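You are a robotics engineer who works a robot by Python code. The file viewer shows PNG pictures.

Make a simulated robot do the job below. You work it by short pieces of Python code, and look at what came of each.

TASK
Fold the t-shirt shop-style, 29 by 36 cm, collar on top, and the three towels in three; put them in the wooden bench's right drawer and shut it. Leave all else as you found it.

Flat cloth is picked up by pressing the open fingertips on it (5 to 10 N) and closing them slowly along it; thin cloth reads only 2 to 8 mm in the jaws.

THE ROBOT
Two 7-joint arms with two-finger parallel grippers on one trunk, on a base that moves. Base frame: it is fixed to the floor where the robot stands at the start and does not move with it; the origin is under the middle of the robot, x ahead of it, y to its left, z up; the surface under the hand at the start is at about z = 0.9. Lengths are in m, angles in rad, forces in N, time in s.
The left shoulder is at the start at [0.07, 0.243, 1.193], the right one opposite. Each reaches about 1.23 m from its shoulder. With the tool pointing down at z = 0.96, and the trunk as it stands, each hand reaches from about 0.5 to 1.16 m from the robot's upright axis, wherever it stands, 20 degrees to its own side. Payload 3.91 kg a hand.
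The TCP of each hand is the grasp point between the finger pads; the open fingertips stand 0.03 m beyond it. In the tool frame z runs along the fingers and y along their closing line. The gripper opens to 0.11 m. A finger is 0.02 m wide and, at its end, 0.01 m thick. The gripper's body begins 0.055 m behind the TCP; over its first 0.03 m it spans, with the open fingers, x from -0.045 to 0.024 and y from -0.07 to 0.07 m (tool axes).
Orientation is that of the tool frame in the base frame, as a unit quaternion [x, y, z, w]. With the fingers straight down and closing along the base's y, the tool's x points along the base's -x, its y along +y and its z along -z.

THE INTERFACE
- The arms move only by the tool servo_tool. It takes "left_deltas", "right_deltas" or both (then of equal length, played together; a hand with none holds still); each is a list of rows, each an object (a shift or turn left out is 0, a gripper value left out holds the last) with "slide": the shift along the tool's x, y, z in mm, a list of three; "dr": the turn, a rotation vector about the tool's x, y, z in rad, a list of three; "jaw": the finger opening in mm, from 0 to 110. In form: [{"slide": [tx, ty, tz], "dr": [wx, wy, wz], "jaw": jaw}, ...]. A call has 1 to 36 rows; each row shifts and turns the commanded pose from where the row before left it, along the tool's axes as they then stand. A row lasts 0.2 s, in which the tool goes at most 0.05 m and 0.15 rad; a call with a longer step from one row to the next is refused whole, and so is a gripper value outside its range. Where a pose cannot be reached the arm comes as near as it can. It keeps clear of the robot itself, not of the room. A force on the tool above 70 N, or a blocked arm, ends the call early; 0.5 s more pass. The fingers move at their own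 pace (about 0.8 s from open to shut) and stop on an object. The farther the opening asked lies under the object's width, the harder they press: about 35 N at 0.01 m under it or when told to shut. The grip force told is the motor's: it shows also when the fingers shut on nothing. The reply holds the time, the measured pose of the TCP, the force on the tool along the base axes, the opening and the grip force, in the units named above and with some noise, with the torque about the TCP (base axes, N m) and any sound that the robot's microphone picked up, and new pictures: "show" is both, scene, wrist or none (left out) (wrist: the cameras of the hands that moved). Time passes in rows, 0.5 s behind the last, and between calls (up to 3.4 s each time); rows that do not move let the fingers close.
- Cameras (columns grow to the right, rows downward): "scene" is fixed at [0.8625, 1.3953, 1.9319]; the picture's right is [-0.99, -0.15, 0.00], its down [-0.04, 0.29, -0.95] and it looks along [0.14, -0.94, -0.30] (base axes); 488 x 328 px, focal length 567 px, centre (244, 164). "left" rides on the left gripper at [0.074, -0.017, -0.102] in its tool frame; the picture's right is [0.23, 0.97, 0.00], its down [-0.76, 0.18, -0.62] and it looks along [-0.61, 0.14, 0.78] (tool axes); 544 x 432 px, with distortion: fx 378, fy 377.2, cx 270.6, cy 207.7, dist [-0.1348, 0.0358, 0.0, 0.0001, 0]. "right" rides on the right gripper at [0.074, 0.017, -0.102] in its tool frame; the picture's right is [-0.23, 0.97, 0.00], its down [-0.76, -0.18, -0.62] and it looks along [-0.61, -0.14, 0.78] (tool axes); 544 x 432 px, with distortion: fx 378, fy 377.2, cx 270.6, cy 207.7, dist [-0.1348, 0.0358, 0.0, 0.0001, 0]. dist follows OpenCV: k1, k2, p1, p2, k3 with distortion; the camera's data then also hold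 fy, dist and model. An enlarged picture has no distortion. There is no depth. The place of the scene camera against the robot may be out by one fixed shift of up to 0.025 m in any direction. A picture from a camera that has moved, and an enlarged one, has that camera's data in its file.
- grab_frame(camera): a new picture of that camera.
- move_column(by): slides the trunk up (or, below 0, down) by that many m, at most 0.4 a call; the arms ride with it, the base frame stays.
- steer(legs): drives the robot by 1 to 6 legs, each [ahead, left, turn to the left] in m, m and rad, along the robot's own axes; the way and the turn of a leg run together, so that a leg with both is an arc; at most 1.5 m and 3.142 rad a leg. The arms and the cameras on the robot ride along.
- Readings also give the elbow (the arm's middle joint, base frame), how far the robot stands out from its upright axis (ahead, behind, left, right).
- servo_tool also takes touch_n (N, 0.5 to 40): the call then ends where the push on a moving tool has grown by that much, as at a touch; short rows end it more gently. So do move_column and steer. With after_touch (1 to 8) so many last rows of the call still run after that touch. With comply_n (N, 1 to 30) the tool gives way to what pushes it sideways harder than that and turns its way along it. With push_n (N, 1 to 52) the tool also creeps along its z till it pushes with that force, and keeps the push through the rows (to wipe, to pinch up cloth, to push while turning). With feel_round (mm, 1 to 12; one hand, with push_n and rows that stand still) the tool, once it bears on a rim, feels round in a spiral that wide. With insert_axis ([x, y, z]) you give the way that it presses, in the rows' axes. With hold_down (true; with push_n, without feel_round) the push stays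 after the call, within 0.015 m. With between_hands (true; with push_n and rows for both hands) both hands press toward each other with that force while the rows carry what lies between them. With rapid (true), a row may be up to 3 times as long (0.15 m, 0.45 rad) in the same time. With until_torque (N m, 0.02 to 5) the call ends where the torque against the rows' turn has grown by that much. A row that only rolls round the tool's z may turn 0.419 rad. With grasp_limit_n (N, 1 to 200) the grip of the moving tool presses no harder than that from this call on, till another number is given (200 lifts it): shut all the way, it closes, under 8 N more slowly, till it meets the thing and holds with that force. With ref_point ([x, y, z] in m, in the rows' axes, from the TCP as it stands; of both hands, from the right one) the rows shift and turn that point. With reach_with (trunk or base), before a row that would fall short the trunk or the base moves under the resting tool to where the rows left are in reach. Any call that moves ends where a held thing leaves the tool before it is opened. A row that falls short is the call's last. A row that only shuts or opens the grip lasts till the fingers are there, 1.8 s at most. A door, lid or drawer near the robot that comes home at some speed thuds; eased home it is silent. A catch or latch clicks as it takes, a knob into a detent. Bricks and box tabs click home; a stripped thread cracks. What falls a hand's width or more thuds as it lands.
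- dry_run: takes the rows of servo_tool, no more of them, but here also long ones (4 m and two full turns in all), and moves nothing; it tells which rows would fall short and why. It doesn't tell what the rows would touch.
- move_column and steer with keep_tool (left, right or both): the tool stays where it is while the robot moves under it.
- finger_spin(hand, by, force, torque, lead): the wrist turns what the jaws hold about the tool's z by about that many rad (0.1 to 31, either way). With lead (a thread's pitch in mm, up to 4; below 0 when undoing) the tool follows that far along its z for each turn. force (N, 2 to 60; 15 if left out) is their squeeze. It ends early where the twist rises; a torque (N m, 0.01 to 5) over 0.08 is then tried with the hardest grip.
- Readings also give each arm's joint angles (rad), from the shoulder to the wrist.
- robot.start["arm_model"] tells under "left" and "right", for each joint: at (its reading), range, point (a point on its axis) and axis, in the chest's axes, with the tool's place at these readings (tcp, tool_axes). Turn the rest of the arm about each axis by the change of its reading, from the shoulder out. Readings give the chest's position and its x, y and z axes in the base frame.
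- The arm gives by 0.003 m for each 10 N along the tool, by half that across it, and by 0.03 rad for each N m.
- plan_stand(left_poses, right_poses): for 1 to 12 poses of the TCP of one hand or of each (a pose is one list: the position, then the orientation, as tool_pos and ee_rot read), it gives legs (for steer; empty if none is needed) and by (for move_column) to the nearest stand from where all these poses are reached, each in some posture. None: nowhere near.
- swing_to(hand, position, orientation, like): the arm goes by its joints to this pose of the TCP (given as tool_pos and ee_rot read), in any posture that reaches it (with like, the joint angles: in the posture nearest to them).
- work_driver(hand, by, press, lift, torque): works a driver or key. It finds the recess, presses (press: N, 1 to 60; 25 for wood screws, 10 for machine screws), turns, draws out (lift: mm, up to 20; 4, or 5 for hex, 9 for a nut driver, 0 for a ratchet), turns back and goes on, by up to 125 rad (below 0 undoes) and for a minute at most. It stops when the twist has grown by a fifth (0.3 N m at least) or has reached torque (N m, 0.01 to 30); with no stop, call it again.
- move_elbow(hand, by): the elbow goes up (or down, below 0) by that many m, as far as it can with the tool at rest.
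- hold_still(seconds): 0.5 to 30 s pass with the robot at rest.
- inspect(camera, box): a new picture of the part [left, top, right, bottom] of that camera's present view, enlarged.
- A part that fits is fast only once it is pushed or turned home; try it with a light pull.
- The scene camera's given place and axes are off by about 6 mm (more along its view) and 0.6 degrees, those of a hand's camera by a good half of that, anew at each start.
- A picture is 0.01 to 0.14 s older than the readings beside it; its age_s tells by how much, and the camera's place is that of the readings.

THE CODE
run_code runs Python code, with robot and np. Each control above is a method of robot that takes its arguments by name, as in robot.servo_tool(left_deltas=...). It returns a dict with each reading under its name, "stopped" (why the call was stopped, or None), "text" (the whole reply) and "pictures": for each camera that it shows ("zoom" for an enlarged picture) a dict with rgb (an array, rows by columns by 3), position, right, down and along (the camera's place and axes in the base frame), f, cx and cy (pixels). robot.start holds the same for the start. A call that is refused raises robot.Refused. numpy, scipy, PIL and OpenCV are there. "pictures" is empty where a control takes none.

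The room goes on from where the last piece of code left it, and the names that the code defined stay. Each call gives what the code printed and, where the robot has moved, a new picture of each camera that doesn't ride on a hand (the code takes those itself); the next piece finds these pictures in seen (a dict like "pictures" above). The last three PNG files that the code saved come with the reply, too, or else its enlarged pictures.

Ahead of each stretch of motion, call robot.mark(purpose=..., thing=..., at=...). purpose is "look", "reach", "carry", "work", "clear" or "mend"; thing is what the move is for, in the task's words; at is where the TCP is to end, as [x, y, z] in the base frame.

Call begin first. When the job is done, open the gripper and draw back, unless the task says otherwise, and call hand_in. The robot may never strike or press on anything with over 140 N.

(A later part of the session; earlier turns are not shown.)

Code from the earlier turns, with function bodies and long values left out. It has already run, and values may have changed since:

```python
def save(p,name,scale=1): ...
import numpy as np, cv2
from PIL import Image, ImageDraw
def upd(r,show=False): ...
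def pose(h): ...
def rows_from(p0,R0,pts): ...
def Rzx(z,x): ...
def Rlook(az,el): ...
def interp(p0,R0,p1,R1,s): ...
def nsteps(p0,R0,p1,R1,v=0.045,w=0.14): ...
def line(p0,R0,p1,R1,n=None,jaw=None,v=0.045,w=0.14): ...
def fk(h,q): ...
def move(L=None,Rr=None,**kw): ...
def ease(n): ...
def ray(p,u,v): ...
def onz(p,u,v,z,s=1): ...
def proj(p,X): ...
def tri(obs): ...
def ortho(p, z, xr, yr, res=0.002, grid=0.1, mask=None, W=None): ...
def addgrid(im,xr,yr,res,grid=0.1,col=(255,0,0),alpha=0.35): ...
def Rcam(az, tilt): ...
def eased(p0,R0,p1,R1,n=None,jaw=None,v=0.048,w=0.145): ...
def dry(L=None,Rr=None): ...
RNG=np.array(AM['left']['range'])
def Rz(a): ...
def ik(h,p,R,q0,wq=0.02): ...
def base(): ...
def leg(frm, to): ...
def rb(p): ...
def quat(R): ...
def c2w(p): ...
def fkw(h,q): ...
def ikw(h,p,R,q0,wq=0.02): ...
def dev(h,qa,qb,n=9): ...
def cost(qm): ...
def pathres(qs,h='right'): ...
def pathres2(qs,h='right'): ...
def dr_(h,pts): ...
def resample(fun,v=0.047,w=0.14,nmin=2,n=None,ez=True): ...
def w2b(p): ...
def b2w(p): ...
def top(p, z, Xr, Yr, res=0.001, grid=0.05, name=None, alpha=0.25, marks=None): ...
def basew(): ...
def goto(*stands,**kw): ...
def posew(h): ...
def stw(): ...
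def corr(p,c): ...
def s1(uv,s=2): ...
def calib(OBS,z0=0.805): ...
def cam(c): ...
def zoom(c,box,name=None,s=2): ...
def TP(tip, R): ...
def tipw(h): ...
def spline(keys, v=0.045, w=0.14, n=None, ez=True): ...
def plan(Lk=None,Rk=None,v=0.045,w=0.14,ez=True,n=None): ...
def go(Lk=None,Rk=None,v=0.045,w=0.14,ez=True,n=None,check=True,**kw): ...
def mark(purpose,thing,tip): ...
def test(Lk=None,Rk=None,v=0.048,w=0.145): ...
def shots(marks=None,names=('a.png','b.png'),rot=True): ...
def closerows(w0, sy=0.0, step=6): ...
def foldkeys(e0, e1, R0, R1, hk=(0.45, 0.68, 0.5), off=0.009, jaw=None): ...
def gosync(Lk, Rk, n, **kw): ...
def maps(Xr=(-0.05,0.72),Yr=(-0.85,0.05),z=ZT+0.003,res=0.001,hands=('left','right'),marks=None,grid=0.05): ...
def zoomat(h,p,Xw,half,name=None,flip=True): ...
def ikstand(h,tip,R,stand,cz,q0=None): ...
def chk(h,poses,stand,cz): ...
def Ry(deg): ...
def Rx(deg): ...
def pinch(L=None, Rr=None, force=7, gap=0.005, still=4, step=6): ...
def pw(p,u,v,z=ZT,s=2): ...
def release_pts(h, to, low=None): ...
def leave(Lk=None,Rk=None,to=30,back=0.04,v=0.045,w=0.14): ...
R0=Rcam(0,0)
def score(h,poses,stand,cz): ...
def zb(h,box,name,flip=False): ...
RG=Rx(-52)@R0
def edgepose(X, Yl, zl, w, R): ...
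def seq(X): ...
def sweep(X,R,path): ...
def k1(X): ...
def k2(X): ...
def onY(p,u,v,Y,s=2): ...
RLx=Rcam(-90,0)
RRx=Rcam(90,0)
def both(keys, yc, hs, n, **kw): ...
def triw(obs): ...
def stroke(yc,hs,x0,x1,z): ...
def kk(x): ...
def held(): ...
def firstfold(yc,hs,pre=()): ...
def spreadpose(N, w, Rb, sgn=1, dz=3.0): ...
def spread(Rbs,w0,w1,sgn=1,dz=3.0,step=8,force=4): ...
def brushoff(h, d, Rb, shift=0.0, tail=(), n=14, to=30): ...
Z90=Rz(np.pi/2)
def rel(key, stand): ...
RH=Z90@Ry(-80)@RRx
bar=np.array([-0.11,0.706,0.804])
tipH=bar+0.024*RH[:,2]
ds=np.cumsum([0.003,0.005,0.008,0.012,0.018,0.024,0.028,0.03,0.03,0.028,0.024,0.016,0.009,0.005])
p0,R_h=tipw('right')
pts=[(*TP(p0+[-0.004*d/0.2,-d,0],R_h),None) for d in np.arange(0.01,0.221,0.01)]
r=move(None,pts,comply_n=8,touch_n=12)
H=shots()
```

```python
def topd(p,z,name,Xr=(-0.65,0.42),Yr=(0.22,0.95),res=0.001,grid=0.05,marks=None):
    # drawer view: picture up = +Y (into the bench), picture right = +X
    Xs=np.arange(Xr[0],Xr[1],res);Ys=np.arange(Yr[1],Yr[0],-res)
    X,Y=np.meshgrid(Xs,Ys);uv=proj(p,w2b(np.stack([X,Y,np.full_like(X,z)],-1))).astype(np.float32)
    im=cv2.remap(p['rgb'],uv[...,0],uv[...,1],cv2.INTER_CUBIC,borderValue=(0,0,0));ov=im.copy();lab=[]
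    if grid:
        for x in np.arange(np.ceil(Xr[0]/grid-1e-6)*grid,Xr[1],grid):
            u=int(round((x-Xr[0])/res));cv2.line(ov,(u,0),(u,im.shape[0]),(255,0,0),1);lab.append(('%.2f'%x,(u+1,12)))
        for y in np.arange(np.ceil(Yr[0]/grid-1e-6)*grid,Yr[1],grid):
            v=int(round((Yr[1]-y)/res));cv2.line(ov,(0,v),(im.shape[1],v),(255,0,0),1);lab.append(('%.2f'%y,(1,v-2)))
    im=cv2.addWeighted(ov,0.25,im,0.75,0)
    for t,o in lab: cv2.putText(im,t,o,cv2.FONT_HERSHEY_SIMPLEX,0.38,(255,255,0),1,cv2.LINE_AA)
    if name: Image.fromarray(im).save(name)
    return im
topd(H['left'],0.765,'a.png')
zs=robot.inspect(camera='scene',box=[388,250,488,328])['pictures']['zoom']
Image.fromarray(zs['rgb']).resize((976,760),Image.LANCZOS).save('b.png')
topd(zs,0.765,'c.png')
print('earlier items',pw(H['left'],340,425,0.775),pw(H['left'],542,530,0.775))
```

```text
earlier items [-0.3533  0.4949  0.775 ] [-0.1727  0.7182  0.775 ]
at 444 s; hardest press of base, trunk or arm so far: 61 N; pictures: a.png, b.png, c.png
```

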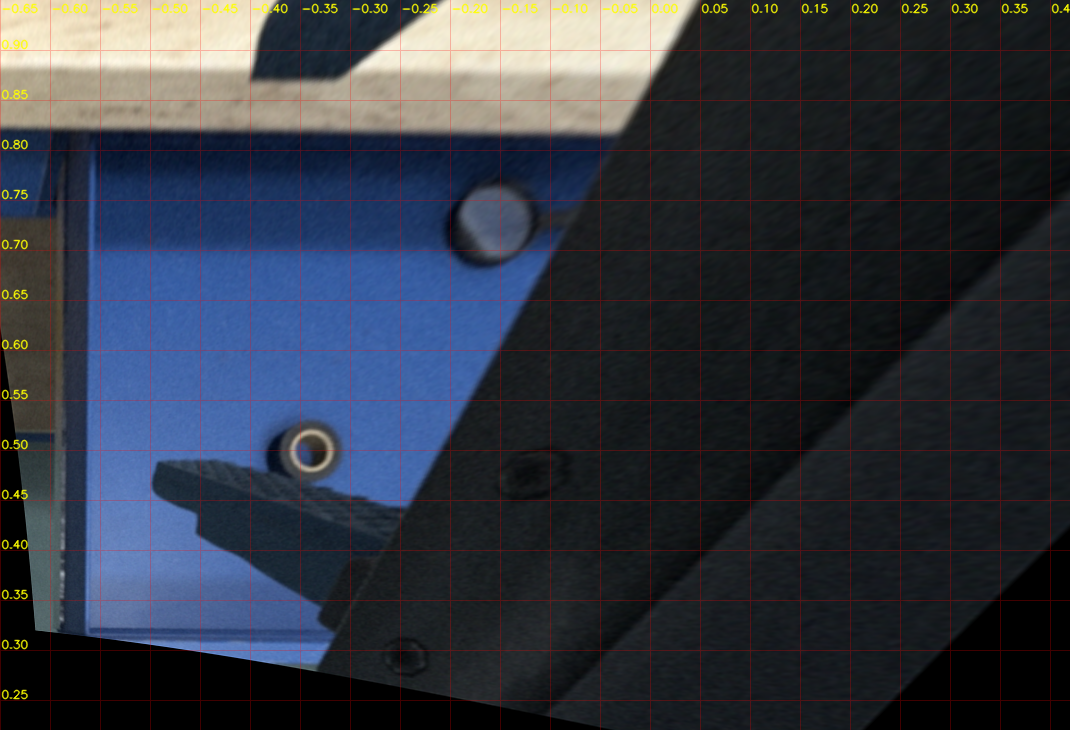

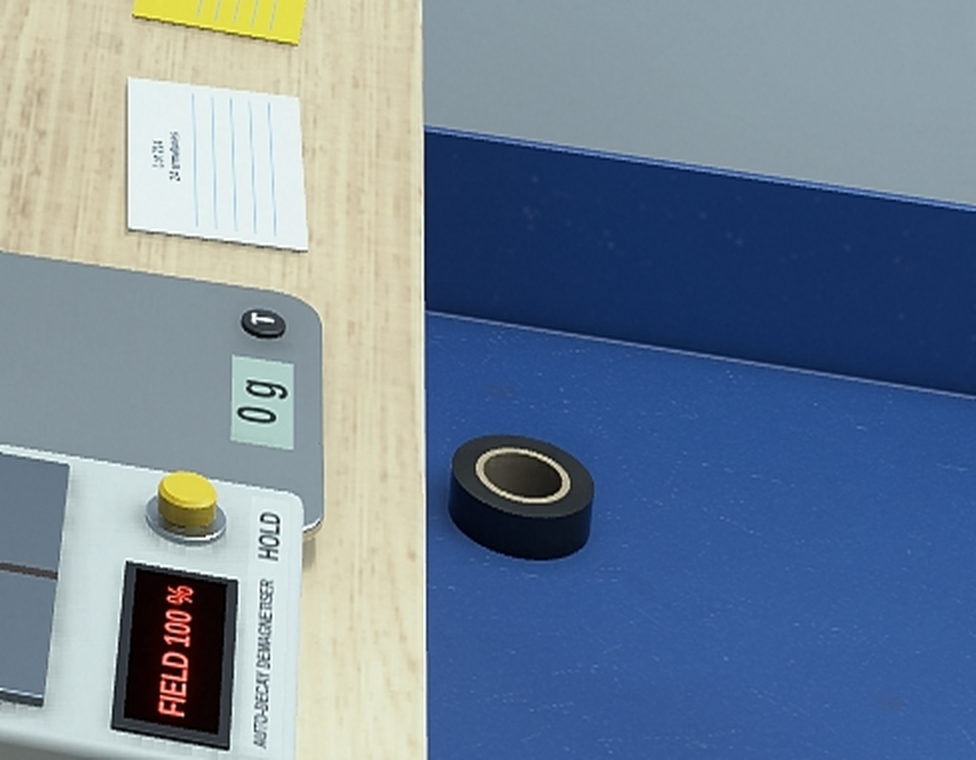

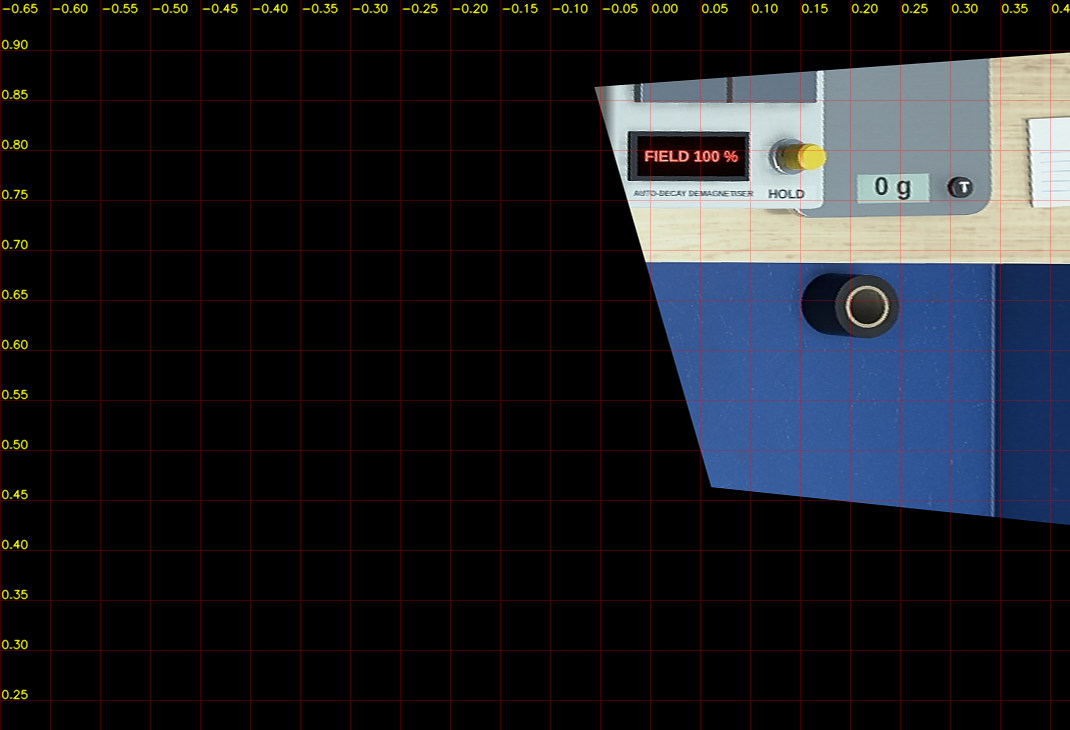

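```python
HD1=H
mark('look','right drawer',[-0.30,0.44,1.15])
go([([-0.30,0.44,1.15],Z90@Ry(-14)@RLx,76)],None,n=11)
stw();H=shots();topd(H['left'],0.765,'b.png')
```

```text
L tip [-0.3005  0.4395  1.1502] z [-0.    0.24 -0.97] x [-1.  0.  0.] F [0.2 0.1 0.2] w 0.076 gf 0.0 q [ 1.64  0.25 -1.4   1.71  1.4  -1.76  0.04] el [-0.8   0.38  1.28]
R tip [-0.1128  0.2699  0.7974] z [ 0.01  0.99 -0.17] x [ 1.   -0.    0.01] F [6.7 4.7 0.4] w 0.0108 gf 34.9 q [ 0.52  1.31 -1.37  2.2  -0.94 -0.88  0.46] el [ 0.19 -0.26  1.09]
t 447.5 base [-0.5797 -0.2741 79.0362] chest z 1.2377
at 448 s; hardest press of base, trunk or arm so far: 61 N; pictures: scene, a.png, b.png
```

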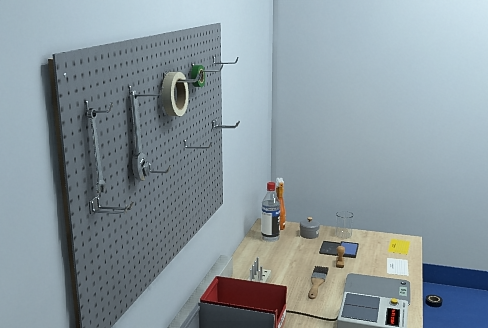

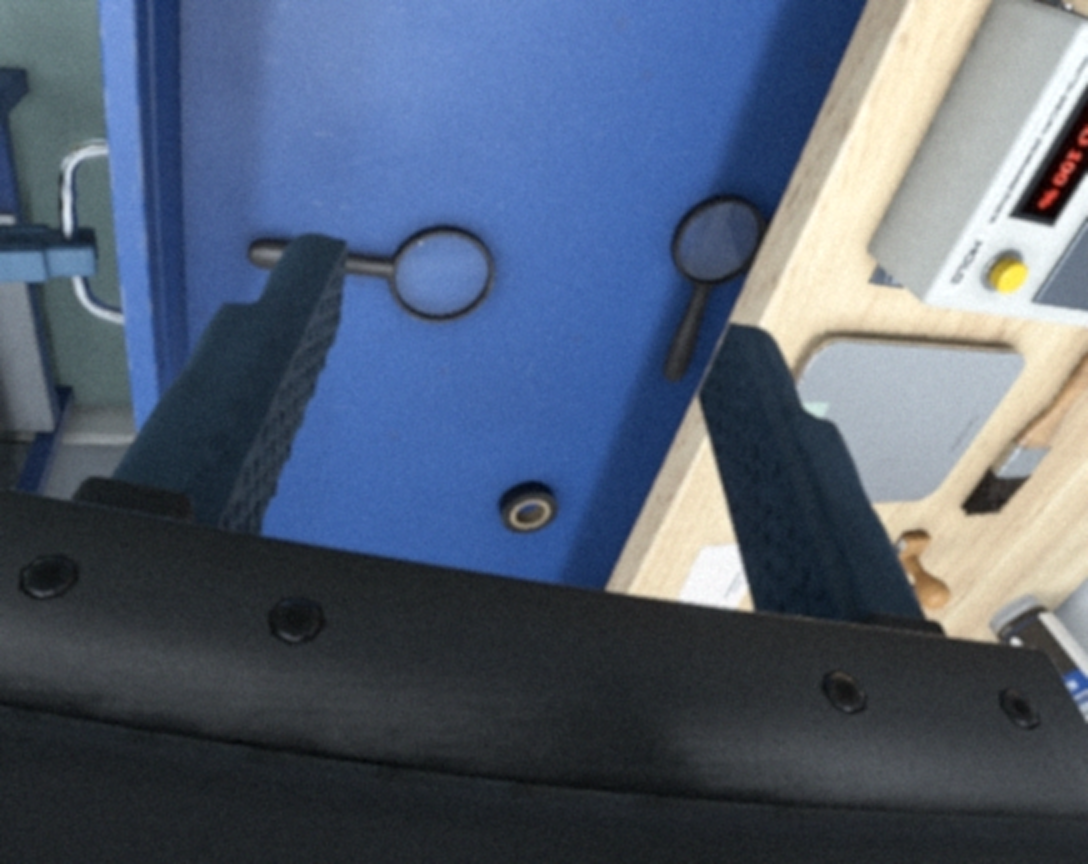

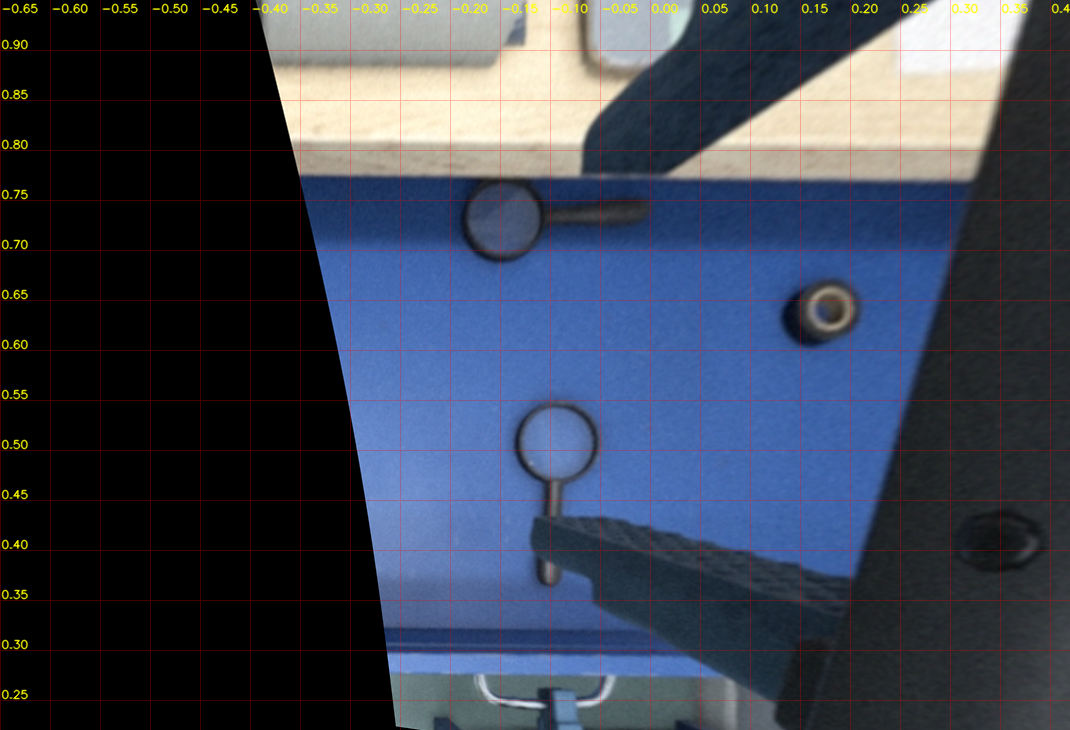

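```python
HD2=H
print('tapeB',triw([(H['left'],530,512,2),(zs,523*zs['rgb'].shape[1]/976,476*zs['rgb'].shape[0]/760,1)]))
print('mag2',triw([(H['left'],718,240,2),(HD1['left'],542,530,2)]))
print('front inner top',[pw(H['left'],u,v,0.855) for u,v in[(100,5),(135,5),(153,380)]],'floor edge',[pw(H['left'],u,v,0.762) for u,v in[(180,5),(188,340)]])
for st in[(-0.42,-0.07,20),(-0.40,-0.07,25),(-0.38,-0.05,30)]:
  for cz in(1.24,1.29):
    print(st,cz)
    Zm=Rz(-np.pi/2)
    pl_=[([0.24,0.032,0.795],RG),([0.24,0.0,0.805],RG),([0.24,-0.08,1.0],Rx(-30)@R0),([0.24,-0.12,1.25],Rx(-15)@R0),([0.33,0.52,1.25],Ry(-15)@RLx),([0.15,0.52,0.97],Ry(-25)@RLx),([-0.02,0.52,0.80],Ry(-35)@RLx)]
    pr_=[([0.44,0.032,0.795],RG),([0.44,0.0,0.805],RG),([0.44,-0.08,1.0],Rx(-30)@R0),([0.44,-0.12,1.25],Rx(-15)@R0),([0.33,0.32,1.25],Ry(-15)@RLx),([0.15,0.32,0.97],Ry(-25)@RLx),([-0.02,0.32,0.80],Ry(-35)@RLx)]
    print(score('left',pl_,st,cz),score('right',pr_,st,cz))
chk('left',pl_,(-0.40,-0.07,25),1.26);chk('right',pr_,(-0.40,-0.07,25),1.26);print(RNG)
```

```text
tapeB (array([0.1726, 0.6418, 0.7798]), [0.0091, 0.0091])
mag2 (array([-0.1429,  0.7391,  0.7531]), [0.0004, 0.0004])
front inner top [array([-0.2794,  0.2984,  0.855 ]), array([-0.2813,  0.3144,  0.855 ]), array([-0.053 ,  0.3094,  0.855 ])] floor edge [array([-0.2629,  0.3226,  0.762 ]), array([-0.0203,  0.3198,  0.762 ])]
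(-0.42, -0.07, 20) 1.24
0.24454104907607999 -10.977215488399766
(-0.42, -0.07, 20) 1.29
0.3049098890011071 -11.650845056563083
(-0.4, -0.07, 25) 1.24
0.25029010194698953 -11.03462611796329
(-0.4, -0.07, 25) 1.29
0.31054264494065226 -11.916122350245098
(-0.38, -0.05, 30) 1.24
0.2300366358496888 -11.219776802124802
(-0.38, -0.05, 30) 1.29
0.24863907397489238 -12.36370346862783
   l [0.24  0.032 0.795] q [ 0.92  0.42 -1.35  1.68  1.73 -0.99  0.52] err 0.000 el [-0.16  0.52  0.96] margin j2 0.82
   l [0.24  0.    0.805] q [ 0.93  0.38 -1.37  1.69  1.69 -0.97  0.58] err 0.000 el [-0.14  0.51  0.96] margin j2 0.79
   l [ 0.24 -0.08  1.  ] q [ 1.3   0.2  -1.42  1.83  1.54 -1.25  1.14] err 0.000 el [-0.01  0.46  1.13] margin j2 0.60
   l [ 0.24 -0.12  1.25] q [ 1.67  0.01 -1.29  1.69  1.78 -1.59  1.29] err 0.000 el [0.05 0.38 1.33] margin j2 0.41
   l [0.33 0.52 1.25] q [ 1.69  0.72 -1.37  1.52  1.55 -1.61 -1.21] err 0.000 el [-0.21  0.65  1.33] margin j6 0.39
   l [0.15 0.52 0.97] q [ 1.35  1.13 -1.49  2.06  1.21 -1.13 -1.02] err 0.000 el [-0.42  0.71  1.21] margin j4 0.45
   l [-0.02  0.52  0.8 ] q [ 1.03  1.41 -1.64  2.24  0.64 -0.67 -0.78] err 0.000 el [-0.58  0.7   1.19] margin j4 0.27
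   r [0.44  0.032 0.795] q [ 1.39  0.43 -1.92  1.29  1.32 -2.    1.35] err 0.000 el [ 0.28 -0.23  1.16] margin j6 0.01
   r [0.44  0.    0.805] q [ 1.41  0.49 -1.93  1.36  1.32 -2.    1.35] err 0.000 el [ 0.29 -0.26  1.17] margin j6 0.01
   r [ 0.44 -0.08  1.  ] q [ 1.6   0.85 -1.74  1.74  1.43 -1.93  1.31] err 0.000 el [ 0.26 -0.45  1.27] margin j6 0.08
   r [ 0.44 -0.12  1.25] q [ 1.9   0.98 -1.62  1.75  1.69 -2.    1.19] err 0.000 el [ 0.22 -0.52  1.37] margin j6 0.01
   r [0.33 0.32 1.25] q [ 2.43  0.1  -2.39  1.57  2.27 -1.07  2.99] err 0.001 el [ 0.1  -0.13  1.66] margin j7 0.01
   r [0.15 0.32 0.97] q [ 2.48 -0.35 -2.56  1.87  2.56 -0.56  2.99] err 1.094 el [-0.04  0.06  1.64] margin j3 0.01
   r [-0.02  0.32  0.8 ] q [ 2.27 -0.39 -2.56  1.95  2.6  -0.32  2.99] err 2.270 el [0.01 0.11 1.56] margin j2 0.01
[[-1.1519  2.9671]
 [-0.4014  2.5656]
 [-2.5656  2.5656]
 [ 0.0349  2.5133]
 [-2.8623  2.8623]
 [-2.0071  2.0071]
 [-3.002   3.002 ]]
at 448 s; hardest press of base, trunk or arm so far: 61 N; pictures: none, as the robot has not moved
```

```python
R180=Rcam(180,0);RGf=Rx(-52)@R0@Rz(np.pi)
pr_=[([0.44,0.032,0.795],RGf),([0.44,0.0,0.805],RGf),([0.44,-0.08,1.0],Rx(-30)@R180),([0.44,-0.10,1.25],Rx(-10)@R180),([0.33,0.32,1.25],Ry(-15)@RRx),([0.15,0.32,0.97],Ry(-25)@RRx),([-0.02,0.32,0.80],Ry(-35)@RRx)]
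def chk2(h,poses,stand,cz,q):
    for tip,R in poses:
        q,e,el,mg=ikstand(h,tip,R,stand,cz,q)
        print('  ',h[0],np.round(tip,3),'q',q.round(2),'err %.3f'%e,'el',el.round(2),'margin j%d %.2f'%(mg.argmin()+1,mg.min()))
for st in[(-0.40,-0.03,0),(-0.40,-0.05,12),(-0.40,-0.07,25)]:
    print(st);chk2('right',pr_,st,1.26,[1.4,0.4,-1.9,1.3,1.3,-1.9,-1.7])
p0,R_h=tipw('right')
mark('work','right drawer',p0+[0,-0.03,0])
r=move(None,[(*TP(p0+[0.001,-d,0],R_h),None) for d in (0.008,0.016,0.024,0.03)],comply_n=8,touch_n=12)
print(r['stopped']);stw()
```

```text
(-0.4, -0.03, 0)
   r [0.44  0.032 0.795] q [ 1.37 -0.1  -1.98  0.96  1.23 -1.95 -2.04] err 0.000 el [ 0.18 -0.18  1.15] margin j6 0.05
   r [0.44  0.    0.805] q [ 1.4  -0.04 -1.98  1.05  1.23 -1.96 -2.02] err 0.000 el [ 0.19 -0.22  1.16] margin j6 0.05
   r [ 0.44 -0.08  1.  ] q [ 1.59  0.32 -1.72  1.47  1.38 -1.9  -2.01] err 0.000 el [ 0.18 -0.41  1.27] margin j6 0.11
   r [ 0.44 -0.1   1.25] q [ 1.76  0.45 -1.45  1.49  1.64 -1.93 -2.1 ] err 0.000 el [ 0.15 -0.47  1.37] margin j6 0.08
   r [0.33 0.32 1.25] q [ 1.74 -0.13 -1.37  1.34  1.43 -1.75 -0.12] err 0.000 el [ 0.18 -0.16  1.37] margin j6 0.26
   r [0.15 0.32 0.97] q [ 1.48 -0.14 -1.68  1.8   1.06 -1.66  0.37] err 0.000 el [ 0.18 -0.16  1.22] margin j2 0.26
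   r [-0.02  0.32  0.8 ] q [ 1.28 -0.33 -2.    1.87  0.75 -1.77  0.74] err 0.000 el [ 0.13 -0.06  1.11] margin j2 0.07
(-0.4, -0.05, 12)
   r [0.44  0.032 0.795] q [ 1.39  0.15 -1.96  1.13  1.28 -1.98 -1.91] err 0.000 el [ 0.23 -0.21  1.16] margin j6 0.03
   r [0.44  0.    0.805] q [ 1.41  0.21 -1.96  1.21  1.28 -1.98 -1.9 ] err 0.000 el [ 0.24 -0.24  1.17] margin j6 0.02
   r [ 0.44 -0.08  1.  ] q [ 1.6   0.57 -1.74  1.61  1.42 -1.91 -1.92] err 0.000 el [ 0.22 -0.43  1.27] margin j6 0.10
   r [ 0.44 -0.1   1.25] q [ 1.79  0.7  -1.49  1.62  1.67 -1.94 -2.01] err 0.000 el [ 0.19 -0.5   1.36] margin j6 0.07
   r [0.33 0.32 1.25] q [ 1.76  0.09 -1.43  1.45  1.48 -1.75 -0.02] err 0.000 el [ 0.23 -0.18  1.38] margin j6 0.26
   r [0.15 0.32 0.97] q [ 1.51  0.03 -1.69  1.86  1.09 -1.67  0.47] err 0.000 el [ 0.23 -0.14  1.23] margin j6 0.33
   r [-0.02  0.32  0.8 ] q [ 1.31 -0.19 -1.97  1.9   0.79 -1.8   0.84] err 0.000 el [ 0.17 -0.03  1.12] margin j2 0.21
(-0.4, -0.07, 25)
   r [0.44  0.032 0.795] q [ 1.4   0.43 -1.94  1.29  1.33 -1.99 -1.79] err 0.000 el [ 0.29 -0.23  1.17] margin j6 0.02
   r [0.44  0.    0.805] q [ 1.41  0.49 -1.95  1.36  1.33 -1.99 -1.79] err 0.000 el [ 0.29 -0.26  1.18] margin j6 0.02
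   r [ 0.44 -0.08  1.  ] q [ 1.61  0.85 -1.76  1.74  1.44 -1.92 -1.83] err 0.000 el [ 0.26 -0.45  1.28] margin j6 0.09
   r [ 0.44 -0.1   1.25] q [ 1.83  0.98 -1.52  1.75  1.7  -1.96 -1.93] err 0.000 el [ 0.22 -0.52  1.35] margin j6 0.05
   r [0.33 0.32 1.25] q [ 1.79  0.34 -1.48  1.57  1.51 -1.76  0.07] err 0.000 el [ 0.27 -0.18  1.38] margin j6 0.25
   r [0.15 0.32 0.97] q [ 1.53  0.24 -1.71  1.95  1.11 -1.69  0.58] err 0.000 el [ 0.28 -0.12  1.24] margin j6 0.32
   r [-0.02  0.32  0.8 ] q [ 1.32 -0.03 -1.95  1.95  0.83 -1.83  0.94] err 0.000 el [ 0.2  -0.    1.12] margin j6 0.18
STOPPED: stopped in row 4 (right hand): the force on the tool changed by as much as was asked; the commanded pose now lies on the row's line, as far along as the tool got
stopped in row 4 (right hand): the force on the tool changed by as much as was asked; the commanded pose now lies on the row's line, as far along as the tool got
L tip [-0.3011  0.4388  1.1509] z [-0.    0.24 -0.97] x [-1.  0.  0.] F [0.2 0.  0. ] w 0.076 gf 0.0 q [ 1.64  0.25 -1.4   1.71  1.4  -1.76  0.04] el [-0.8   0.38  1.28]
R tip [-0.1128  0.2454  0.7973] z [ 0.01  0.98 -0.17] x [ 1.   -0.    0.02] F [-1.3  3.7  0.6] w 0.0108 gf 35.0 q [ 0.48  1.34 -1.38  2.23 -0.98 -0.9   0.48] el [ 0.19 -0.27  1.1 ]
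t 449.4 base [-0.5798 -0.2742 79.0362] chest z 1.2378
at 449 s; hardest press of base, trunk or arm so far: 61 N; pictures: scene
```

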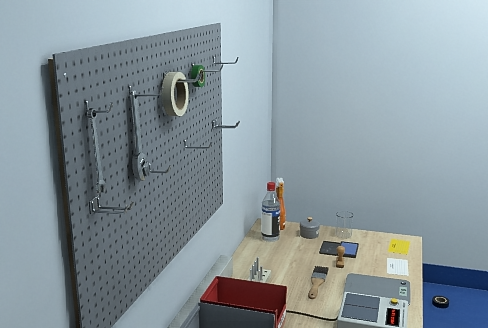

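```python
SS=(-0.40,-0.06,18)
kL=rel(([0.235,0.07,0.99],Rx(-38)@R0,76),SS);kR=rel(([0.445,0.07,0.99],Rx(-38)@R180,76),SS)
p0,R_h=tipw('right');pl0,Rl=tipw('left')
Rk=[(p0,R_h,38),(p0-0.052*R_h[:,2],R_h,38),([-0.125,0.195,0.93],Z90@Ry(-58)@RRx,76),([-0.18,0.36,1.02],interp(p0,Z90@Ry(-58)@RRx,p0,kR[1],0.45)[1],76),kR]
Rpts=[(*TP(p0,R_h),38)]*2+spline(Rk,v=0.049,w=0.148,n=32)
Lpts=spline([(pl0,Rl,76),kL],n=20)
Lpts=Lpts+[Lpts[-1]]*(len(Rpts)-len(Lpts))
print(len(Rpts),kL[0],kR[0]);print(dry(Lpts,Rpts)['text'])
```

```text
34 [-0.3861  0.3443  0.99  ] [-0.2844  0.5281  0.99  ]
right hand would fall short: row 11, 12, 13, 14 (row 11: joint 4 at its end (1 is at the shoulder); short by 0.018 m and 0.052 rad; the last pose is in reach with the trunk moved by 0.1 m; with reach_with the robot looks for a place from which the rows are in reach)
at 449 s; hardest press of base, trunk or arm so far: 61 N; pictures: scene
```

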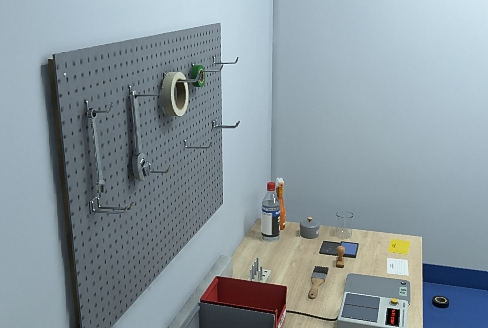

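```python
def steps(h,pts):
    rows=rows_from(*pose(h),pts);return round(max(np.linalg.norm(r.get('slide',[0]*3)) for r in rows),1),round(max(np.linalg.norm(r.get('dr',[0]*3)) for r in rows),3)
Rm1=Z90@Ry(-52)@RRx
Rk=[(p0,R_h,38),(p0-0.050*R_h[:,2],R_h,38),([-0.11,0.20,0.865],Z90@Ry(-68)@RRx,38),([-0.105,0.275,0.935],Rm1,38),([-0.17,0.41,1.01],interp(p0,Rm1,p0,kR[1],0.45)[1],76),kR]
Rpts=[(*TP(p0,R_h),38)]*2+spline(Rk,v=0.049,w=0.148,n=31)
Lpts=spline([(pl0,Rl,76),kL],n=22);Lpts=[(*TP(pl0,Rl),76)]*4+Lpts
Lpts=Lpts+[Lpts[-1]]*(len(Rpts)-len(Lpts))
t=dry(Lpts,Rpts)['text'];print(t,steps('left',Lpts),steps('right',Rpts))
if 'every row' in t and steps('right',Rpts)[1]<0.15 and steps('right',Rpts)[0]<50:
    mark('reach','t-shirt',[0.44,0.03,0.80])
    move(Lpts,Rpts);stw();HD3=shots()
    topd(HD3['left'],0.76,'c.png')
```

```text
every row is in reach (np.float64(12.5), np.float64(0.078)) (np.float64(34.0), np.float64(0.103))
L tip [-0.3846  0.3443  0.9892] z [ 0.54 -0.3  -0.79] x [-0.49 -0.87 -0.  ] F [1.2 0.2 0.2] w 0.076 gf 0.1 q [ 1.12  0.58 -1.17  1.98  1.63 -1.29  0.97] el [-0.98  0.32  1.05]
R tip [-0.2839  0.5271  0.9918] z [ 0.54 -0.3  -0.79] x [0.49 0.87 0.  ] F [-0.4  0.5  0.1] w 0.076 gf 0.1 q [ 1.78  0.34 -2.01  1.43  1.66 -1.88 -1.82] el [-0.08  0.23  1.33]
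t 457.6 base [-0.5798 -0.2741 79.0362] chest z 1.2372
at 458 s; hardest press of base, trunk or arm so far: 61 N; pictures: scene, a.png, b.png, c.png
```

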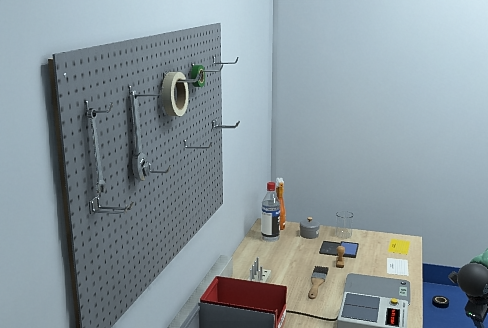

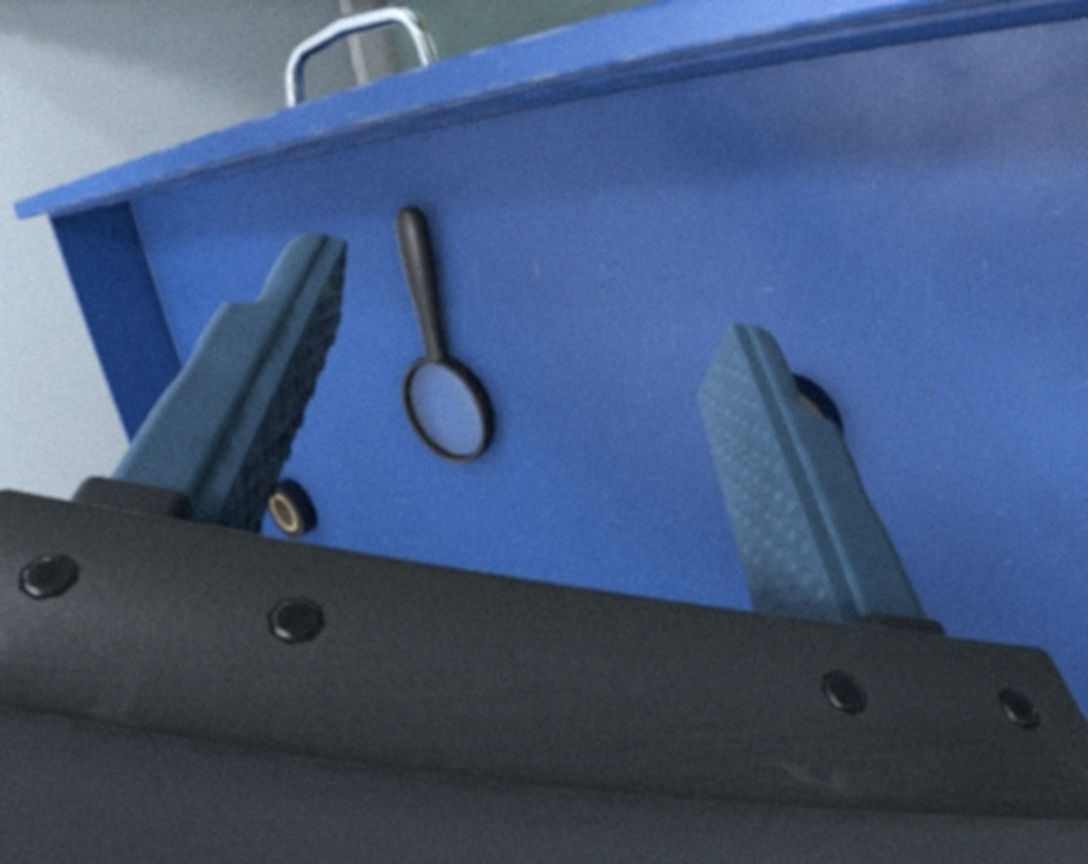

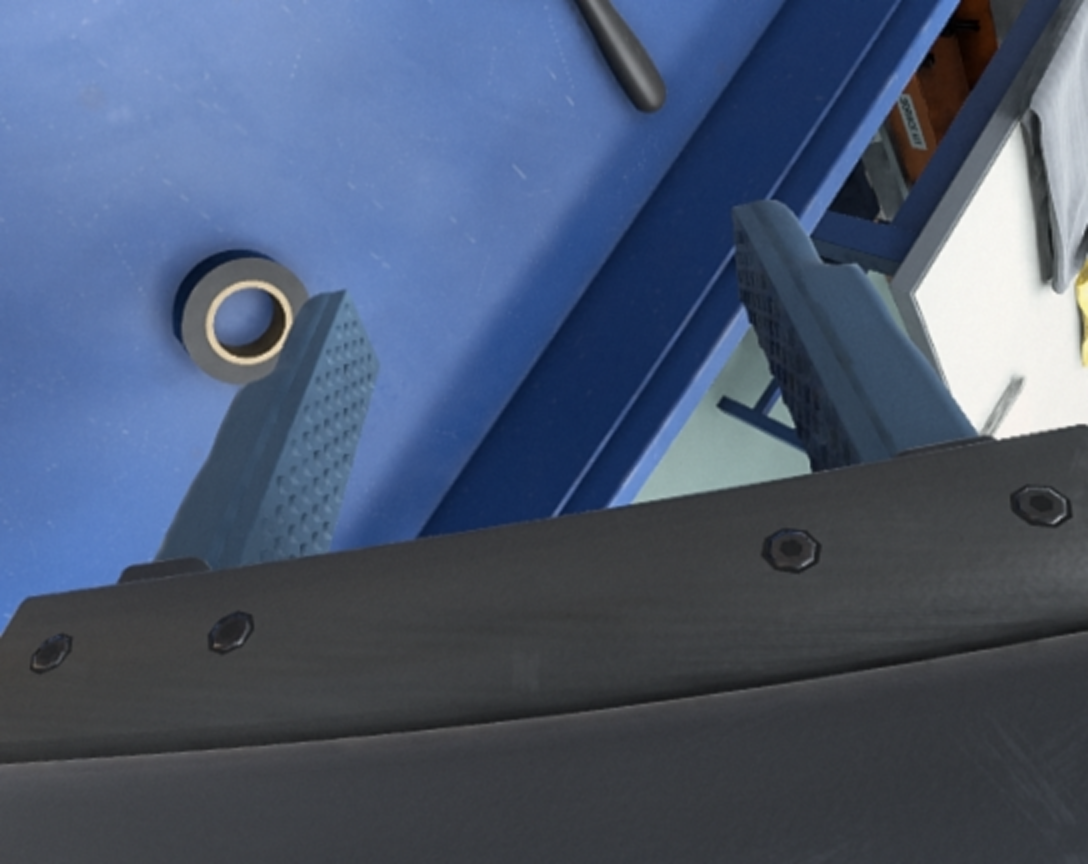

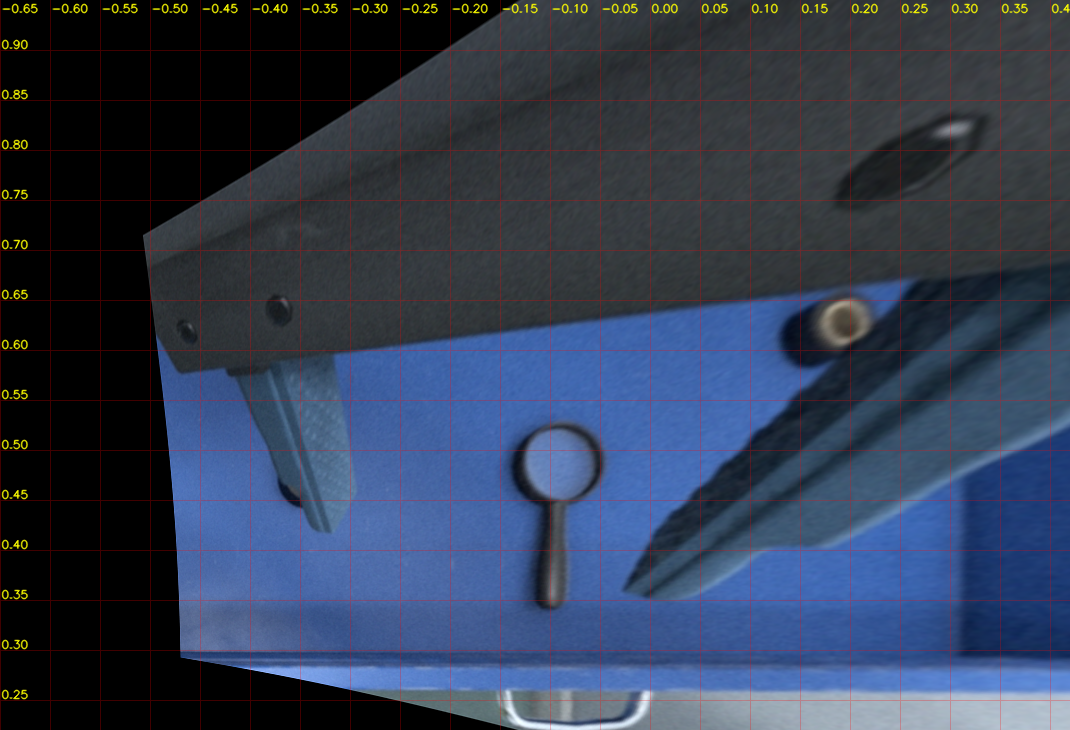

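```python
h3l,h3r=HD3['left'],HD3['right']
print('mag handle end',triw([(h3l,411,212,2),(h3r,652,108,2)]))
print('mag ring',triw([(h3l,448,410,2),(HD2['left'],442,273,2)]))
for z in(0.752,0.757,0.762):
    print(z,'floor corner',pw(h3l,130,205,z),pw(h3l,178,360,z),'front floor edge',pw(h3r,425,530,z),pw(h3r,783,5,z),pw(h3l,1080,22,z),'tapeA',pw(h3r,249,321,z+0.019),'scene wall',pw(zs,430*zs['rgb'].shape[1]/976,313*zs['rgb'].shape[0]/760,z,1))
for z in(0.835,0.845,0.855):
    print(z,'panel corner',pw(h3l,17,207,z),'side top',pw(h3l,52,217,z),pw(h3l,128,440,z),'scene side top',pw(zs,430*zs['rgb'].shape[1]/976,128*zs['rgb'].shape[0]/760,z,1),'left side top',pw(HD1['left'],30,120,z),pw(HD1['left'],740,160,z),'inner front top',pw(h3r,555,515,z),pw(h3r,895,5,z),'panel top',pw(h3r,612,505,z),pw(h3r,635,500,z))
print(h3l['position'],b2w(h3l['position']),b2w(HD1['left']['position']))
```

```text
mag handle end (array([-0.1011,  0.3451,  0.7582]), [0.0004, 0.0004])
mag ring (array([-0.0771,  0.5044,  0.7408]), [0.0097, 0.0097])
0.752 floor corner [0.3261 0.2984 0.752 ] [0.3334 0.4689 0.752 ] front floor edge [-0.396   0.2971  0.752 ] [0.032  0.2994 0.752 ] [-0.4675  0.2999  0.752 ] tapeA [-0.3373  0.479   0.771 ] scene wall [0.3666 0.6825 0.752 ]
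0.757 floor corner [0.3146 0.2985 0.757 ] [0.3218 0.4666 0.757 ] front floor edge [-0.3948  0.3017  0.757 ] [0.0273 0.304  0.757 ] [-0.4677  0.3     0.757 ] tapeA [-0.3369  0.4811  0.776 ] scene wall [0.3571 0.6831 0.757 ]
0.762 floor corner [0.303  0.2987 0.762 ] [0.3102 0.4644 0.762 ] front floor edge [-0.3935  0.3063  0.762 ] [0.0225 0.3086 0.762 ] [-0.4679  0.3002  0.762 ] tapeA [-0.3364  0.4833  0.781 ] scene wall [0.3476 0.6836 0.762 ]
0.835 panel corner [0.4052 0.2737 0.835 ] side top [0.3143 0.2931 0.835 ] [0.33   0.5285 0.835 ] scene side top [0.3751 0.6899 0.835 ] left side top [-0.5877  0.3281  0.835 ] [-0.5839  0.715   0.835 ] inner front top [-0.3372  0.2984  0.835 ] [0.0346 0.2992 0.835 ] panel top [-0.3151  0.2598  0.835 ] [-0.3049  0.2432  0.835 ]
0.845 panel corner [0.372  0.2751 0.845 ] side top [0.2845 0.2937 0.845 ] [0.2996 0.5203 0.845 ] scene side top [0.3545 0.691  0.845 ] left side top [-0.5912  0.3283  0.845 ] [-0.5876  0.7035  0.845 ] inner front top [-0.3361  0.3103  0.845 ] [0.022  0.3111 0.845 ] panel top [-0.3148  0.2732  0.845 ] [-0.305   0.2572  0.845 ]
0.855 panel corner [0.3388 0.2764 0.855 ] side top [0.2547 0.2943 0.855 ] [0.2692 0.5121 0.855 ] scene side top [0.3339 0.692  0.855 ] left side top [-0.5948  0.3285  0.855 ] [-0.5912  0.6919  0.855 ] inner front top [-0.335   0.3223  0.855 ] [0.0095 0.323  0.855 ] panel top [-0.3145  0.2866  0.855 ] [-0.305   0.2712  0.855 ]
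[0.1832 0.0686 1.1017] [-0.4807  0.3093  1.1017] [-0.705   0.3352  1.1641]
at 458 s; hardest press of base, trunk or arm so far: 61 N; pictures: none, as the robot has not moved
```

```python
ZD=0.753
mark('reach','t-shirt',[0.44,0.03,0.80])
r=goto(SS);print(r['stopped']);stw();H=shots()
M=maps(Xr=(0.1,0.6),Yr=(-0.42,0.12),z=0.815,res=0.0007,grid=0.05)
Image.fromarray(np.hstack([np.array(Image.open('a.png')),np.array(Image.open('b.png'))])).save('c.png');H=shots()
```

```text
None
L tip [0.234  0.0467 0.9904] z [-0.01 -0.62 -0.79] x [-1.    0.03 -0.  ] F [ 0.2 -0.7  0. ] w 0.076 gf 0.0 q [ 1.12  0.58 -1.17  1.98  1.63 -1.29  0.97] el [-0.07  0.57  1.05]
R tip [0.4425 0.042  0.9928] z [-0.01 -0.61 -0.79] x [ 1.   -0.03  0.  ] F [0.3 0.6 0.3] w 0.076 gf 0.2 q [ 1.78  0.34 -2.    1.43  1.66 -1.88 -1.82] el [ 0.27 -0.28  1.33]
t 461.8 base [-0.4039 -0.0641 16.6984] chest z 1.2372
at 462 s; hardest press of base, trunk or arm so far: 61 N; pictures: scene, c.png, a.png, b.png
```

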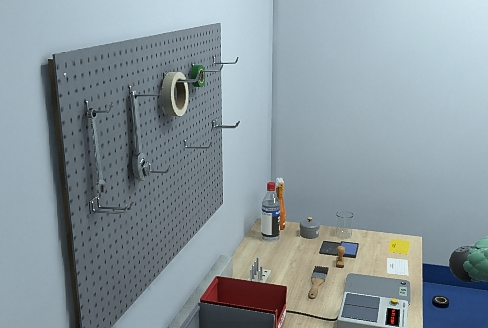

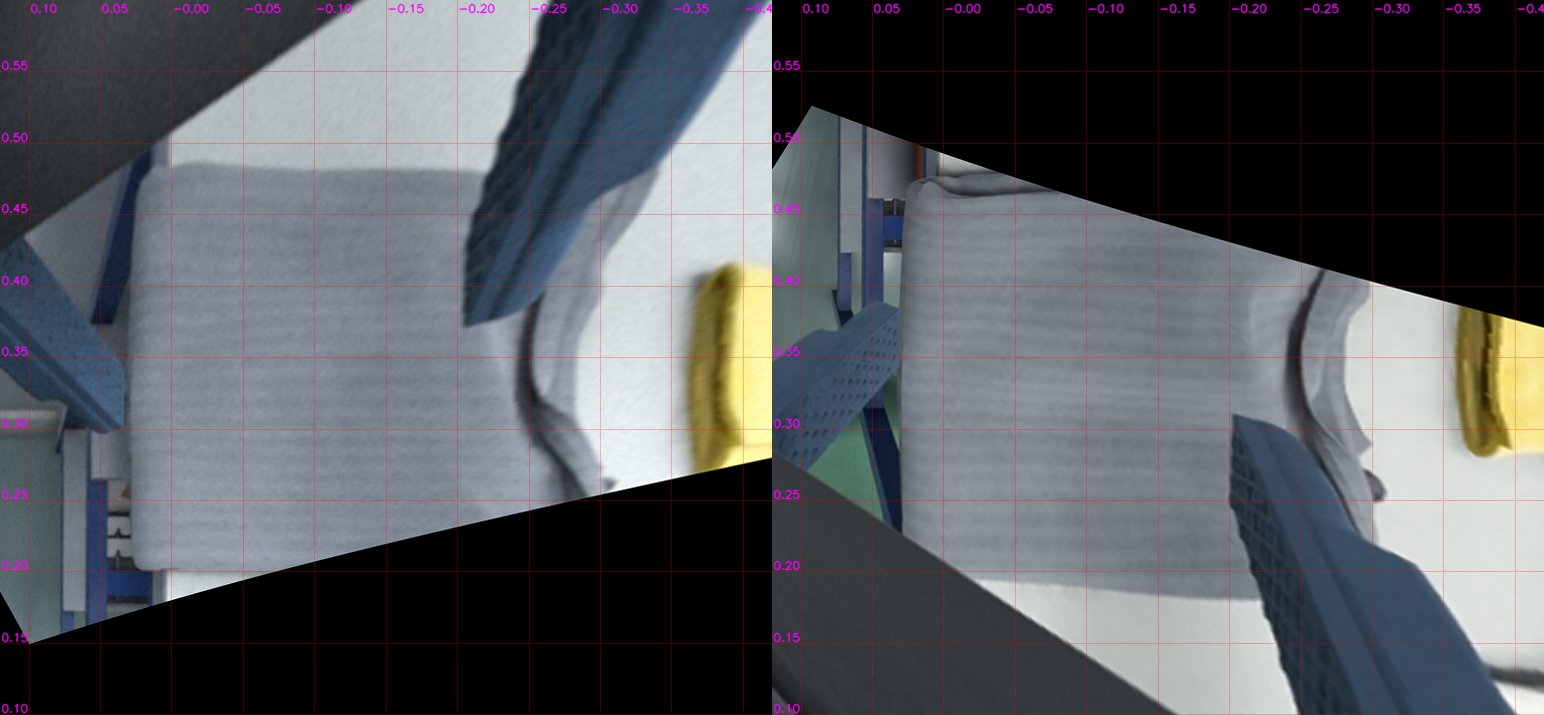

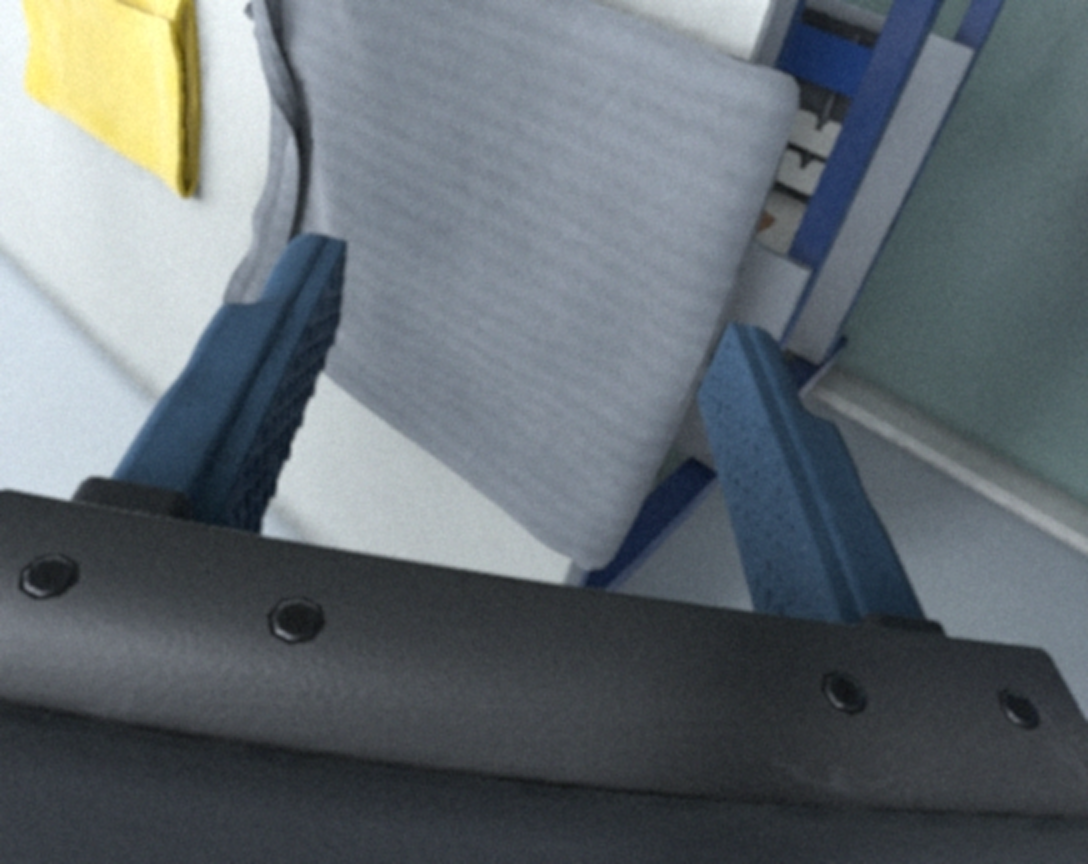

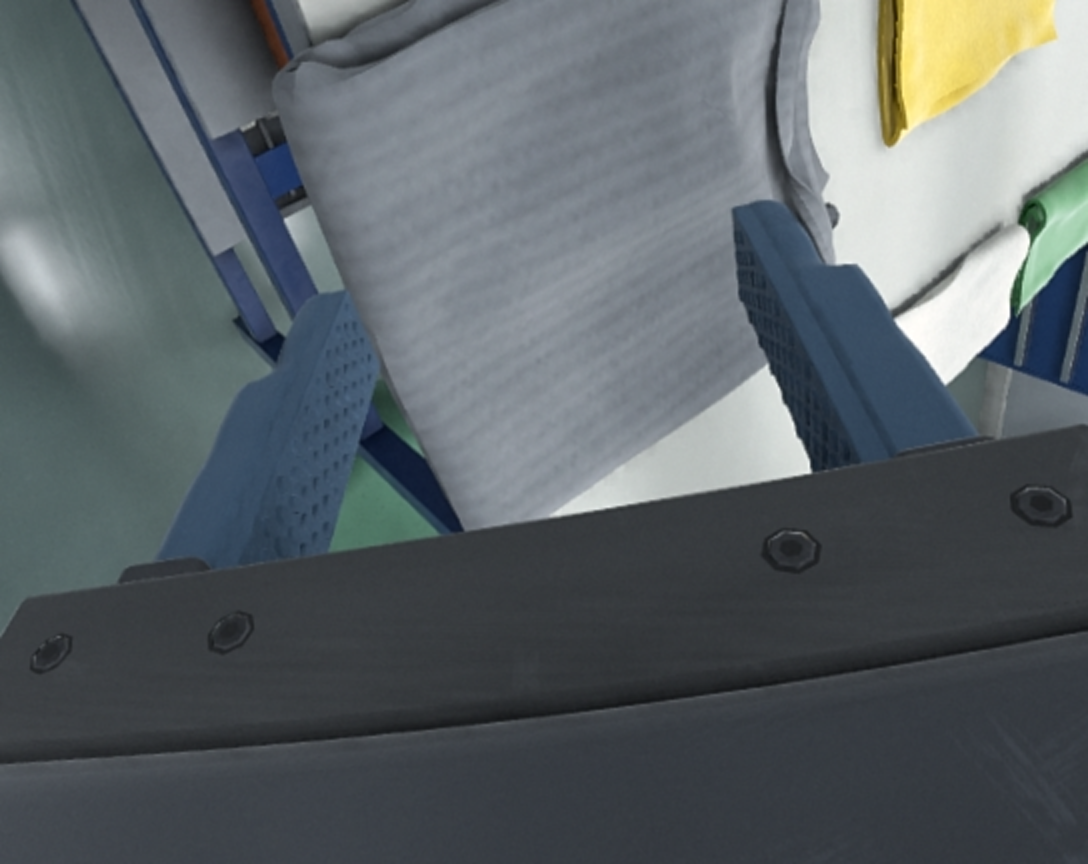

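```python
print('far corner',triw([(H['left'],604,566,2),(H['right'],274,85,2)]))
print('table end',pw(H['left'],752,58,0.801),pw(H['left'],768,5,0.801),pw(H['left'],566,578,0.801),pw(H['right'],312,45,0.801),pw(H['right'],297,5,0.801))
XL,XR=0.243,0.440
pL=edgepose(XL,0.058,0.768,96,RG);pR=edgepose(XR,0.058,0.768,96,RGf)
mark('reach','t-shirt',pR)
gosync([(pL+[0,0.012,0.07],RG,96),(pL,RG,96)],[(pR+[0,0.012,0.07],RGf,96),(pR,RGf,96)],12,touch_n=None) if False else gosync([(pL+[0,0.012,0.07],RG,96),(pL,RG,96)],[(pR+[0,0.012,0.07],RGf,96),(pR,RGf,96)],12)
stw();H=shots()
```

```text
far corner (array([0.47  , 0.0232, 0.8164]), [0.0008, 0.0008])
table end [ 0.2023 -0.001   0.801 ] [ 0.1823 -0.0018  0.801 ] [ 0.5167 -0.0028  0.801 ] [ 0.4755 -0.0009  0.801 ] [ 0.4908 -0.0012  0.801 ]
L tip [0.2432 0.0291 0.8057] z [ 0.   -0.79 -0.62] x [-1.  0. -0.] F [ 0.1 -1.1  0.4] w 0.0961 gf 0.1 q [ 0.83  0.56 -1.18  1.81  1.64 -1.03  0.64] el [-0.13  0.54  0.93]
R tip [0.4406 0.0282 0.8056] z [ 0.   -0.79 -0.62] x [ 1. -0.  0.] F [0.1 0.4 0.5] w 0.0958 gf 0.2 q [ 1.59  0.18 -2.23  1.24  1.58 -1.83 -1.83] el [ 0.27 -0.19  1.23]
t 465.4 base [-0.404  -0.064  16.6984] chest z 1.2374
at 465 s; hardest press of base, trunk or arm so far: 61 N; pictures: scene, a.png, b.png
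```

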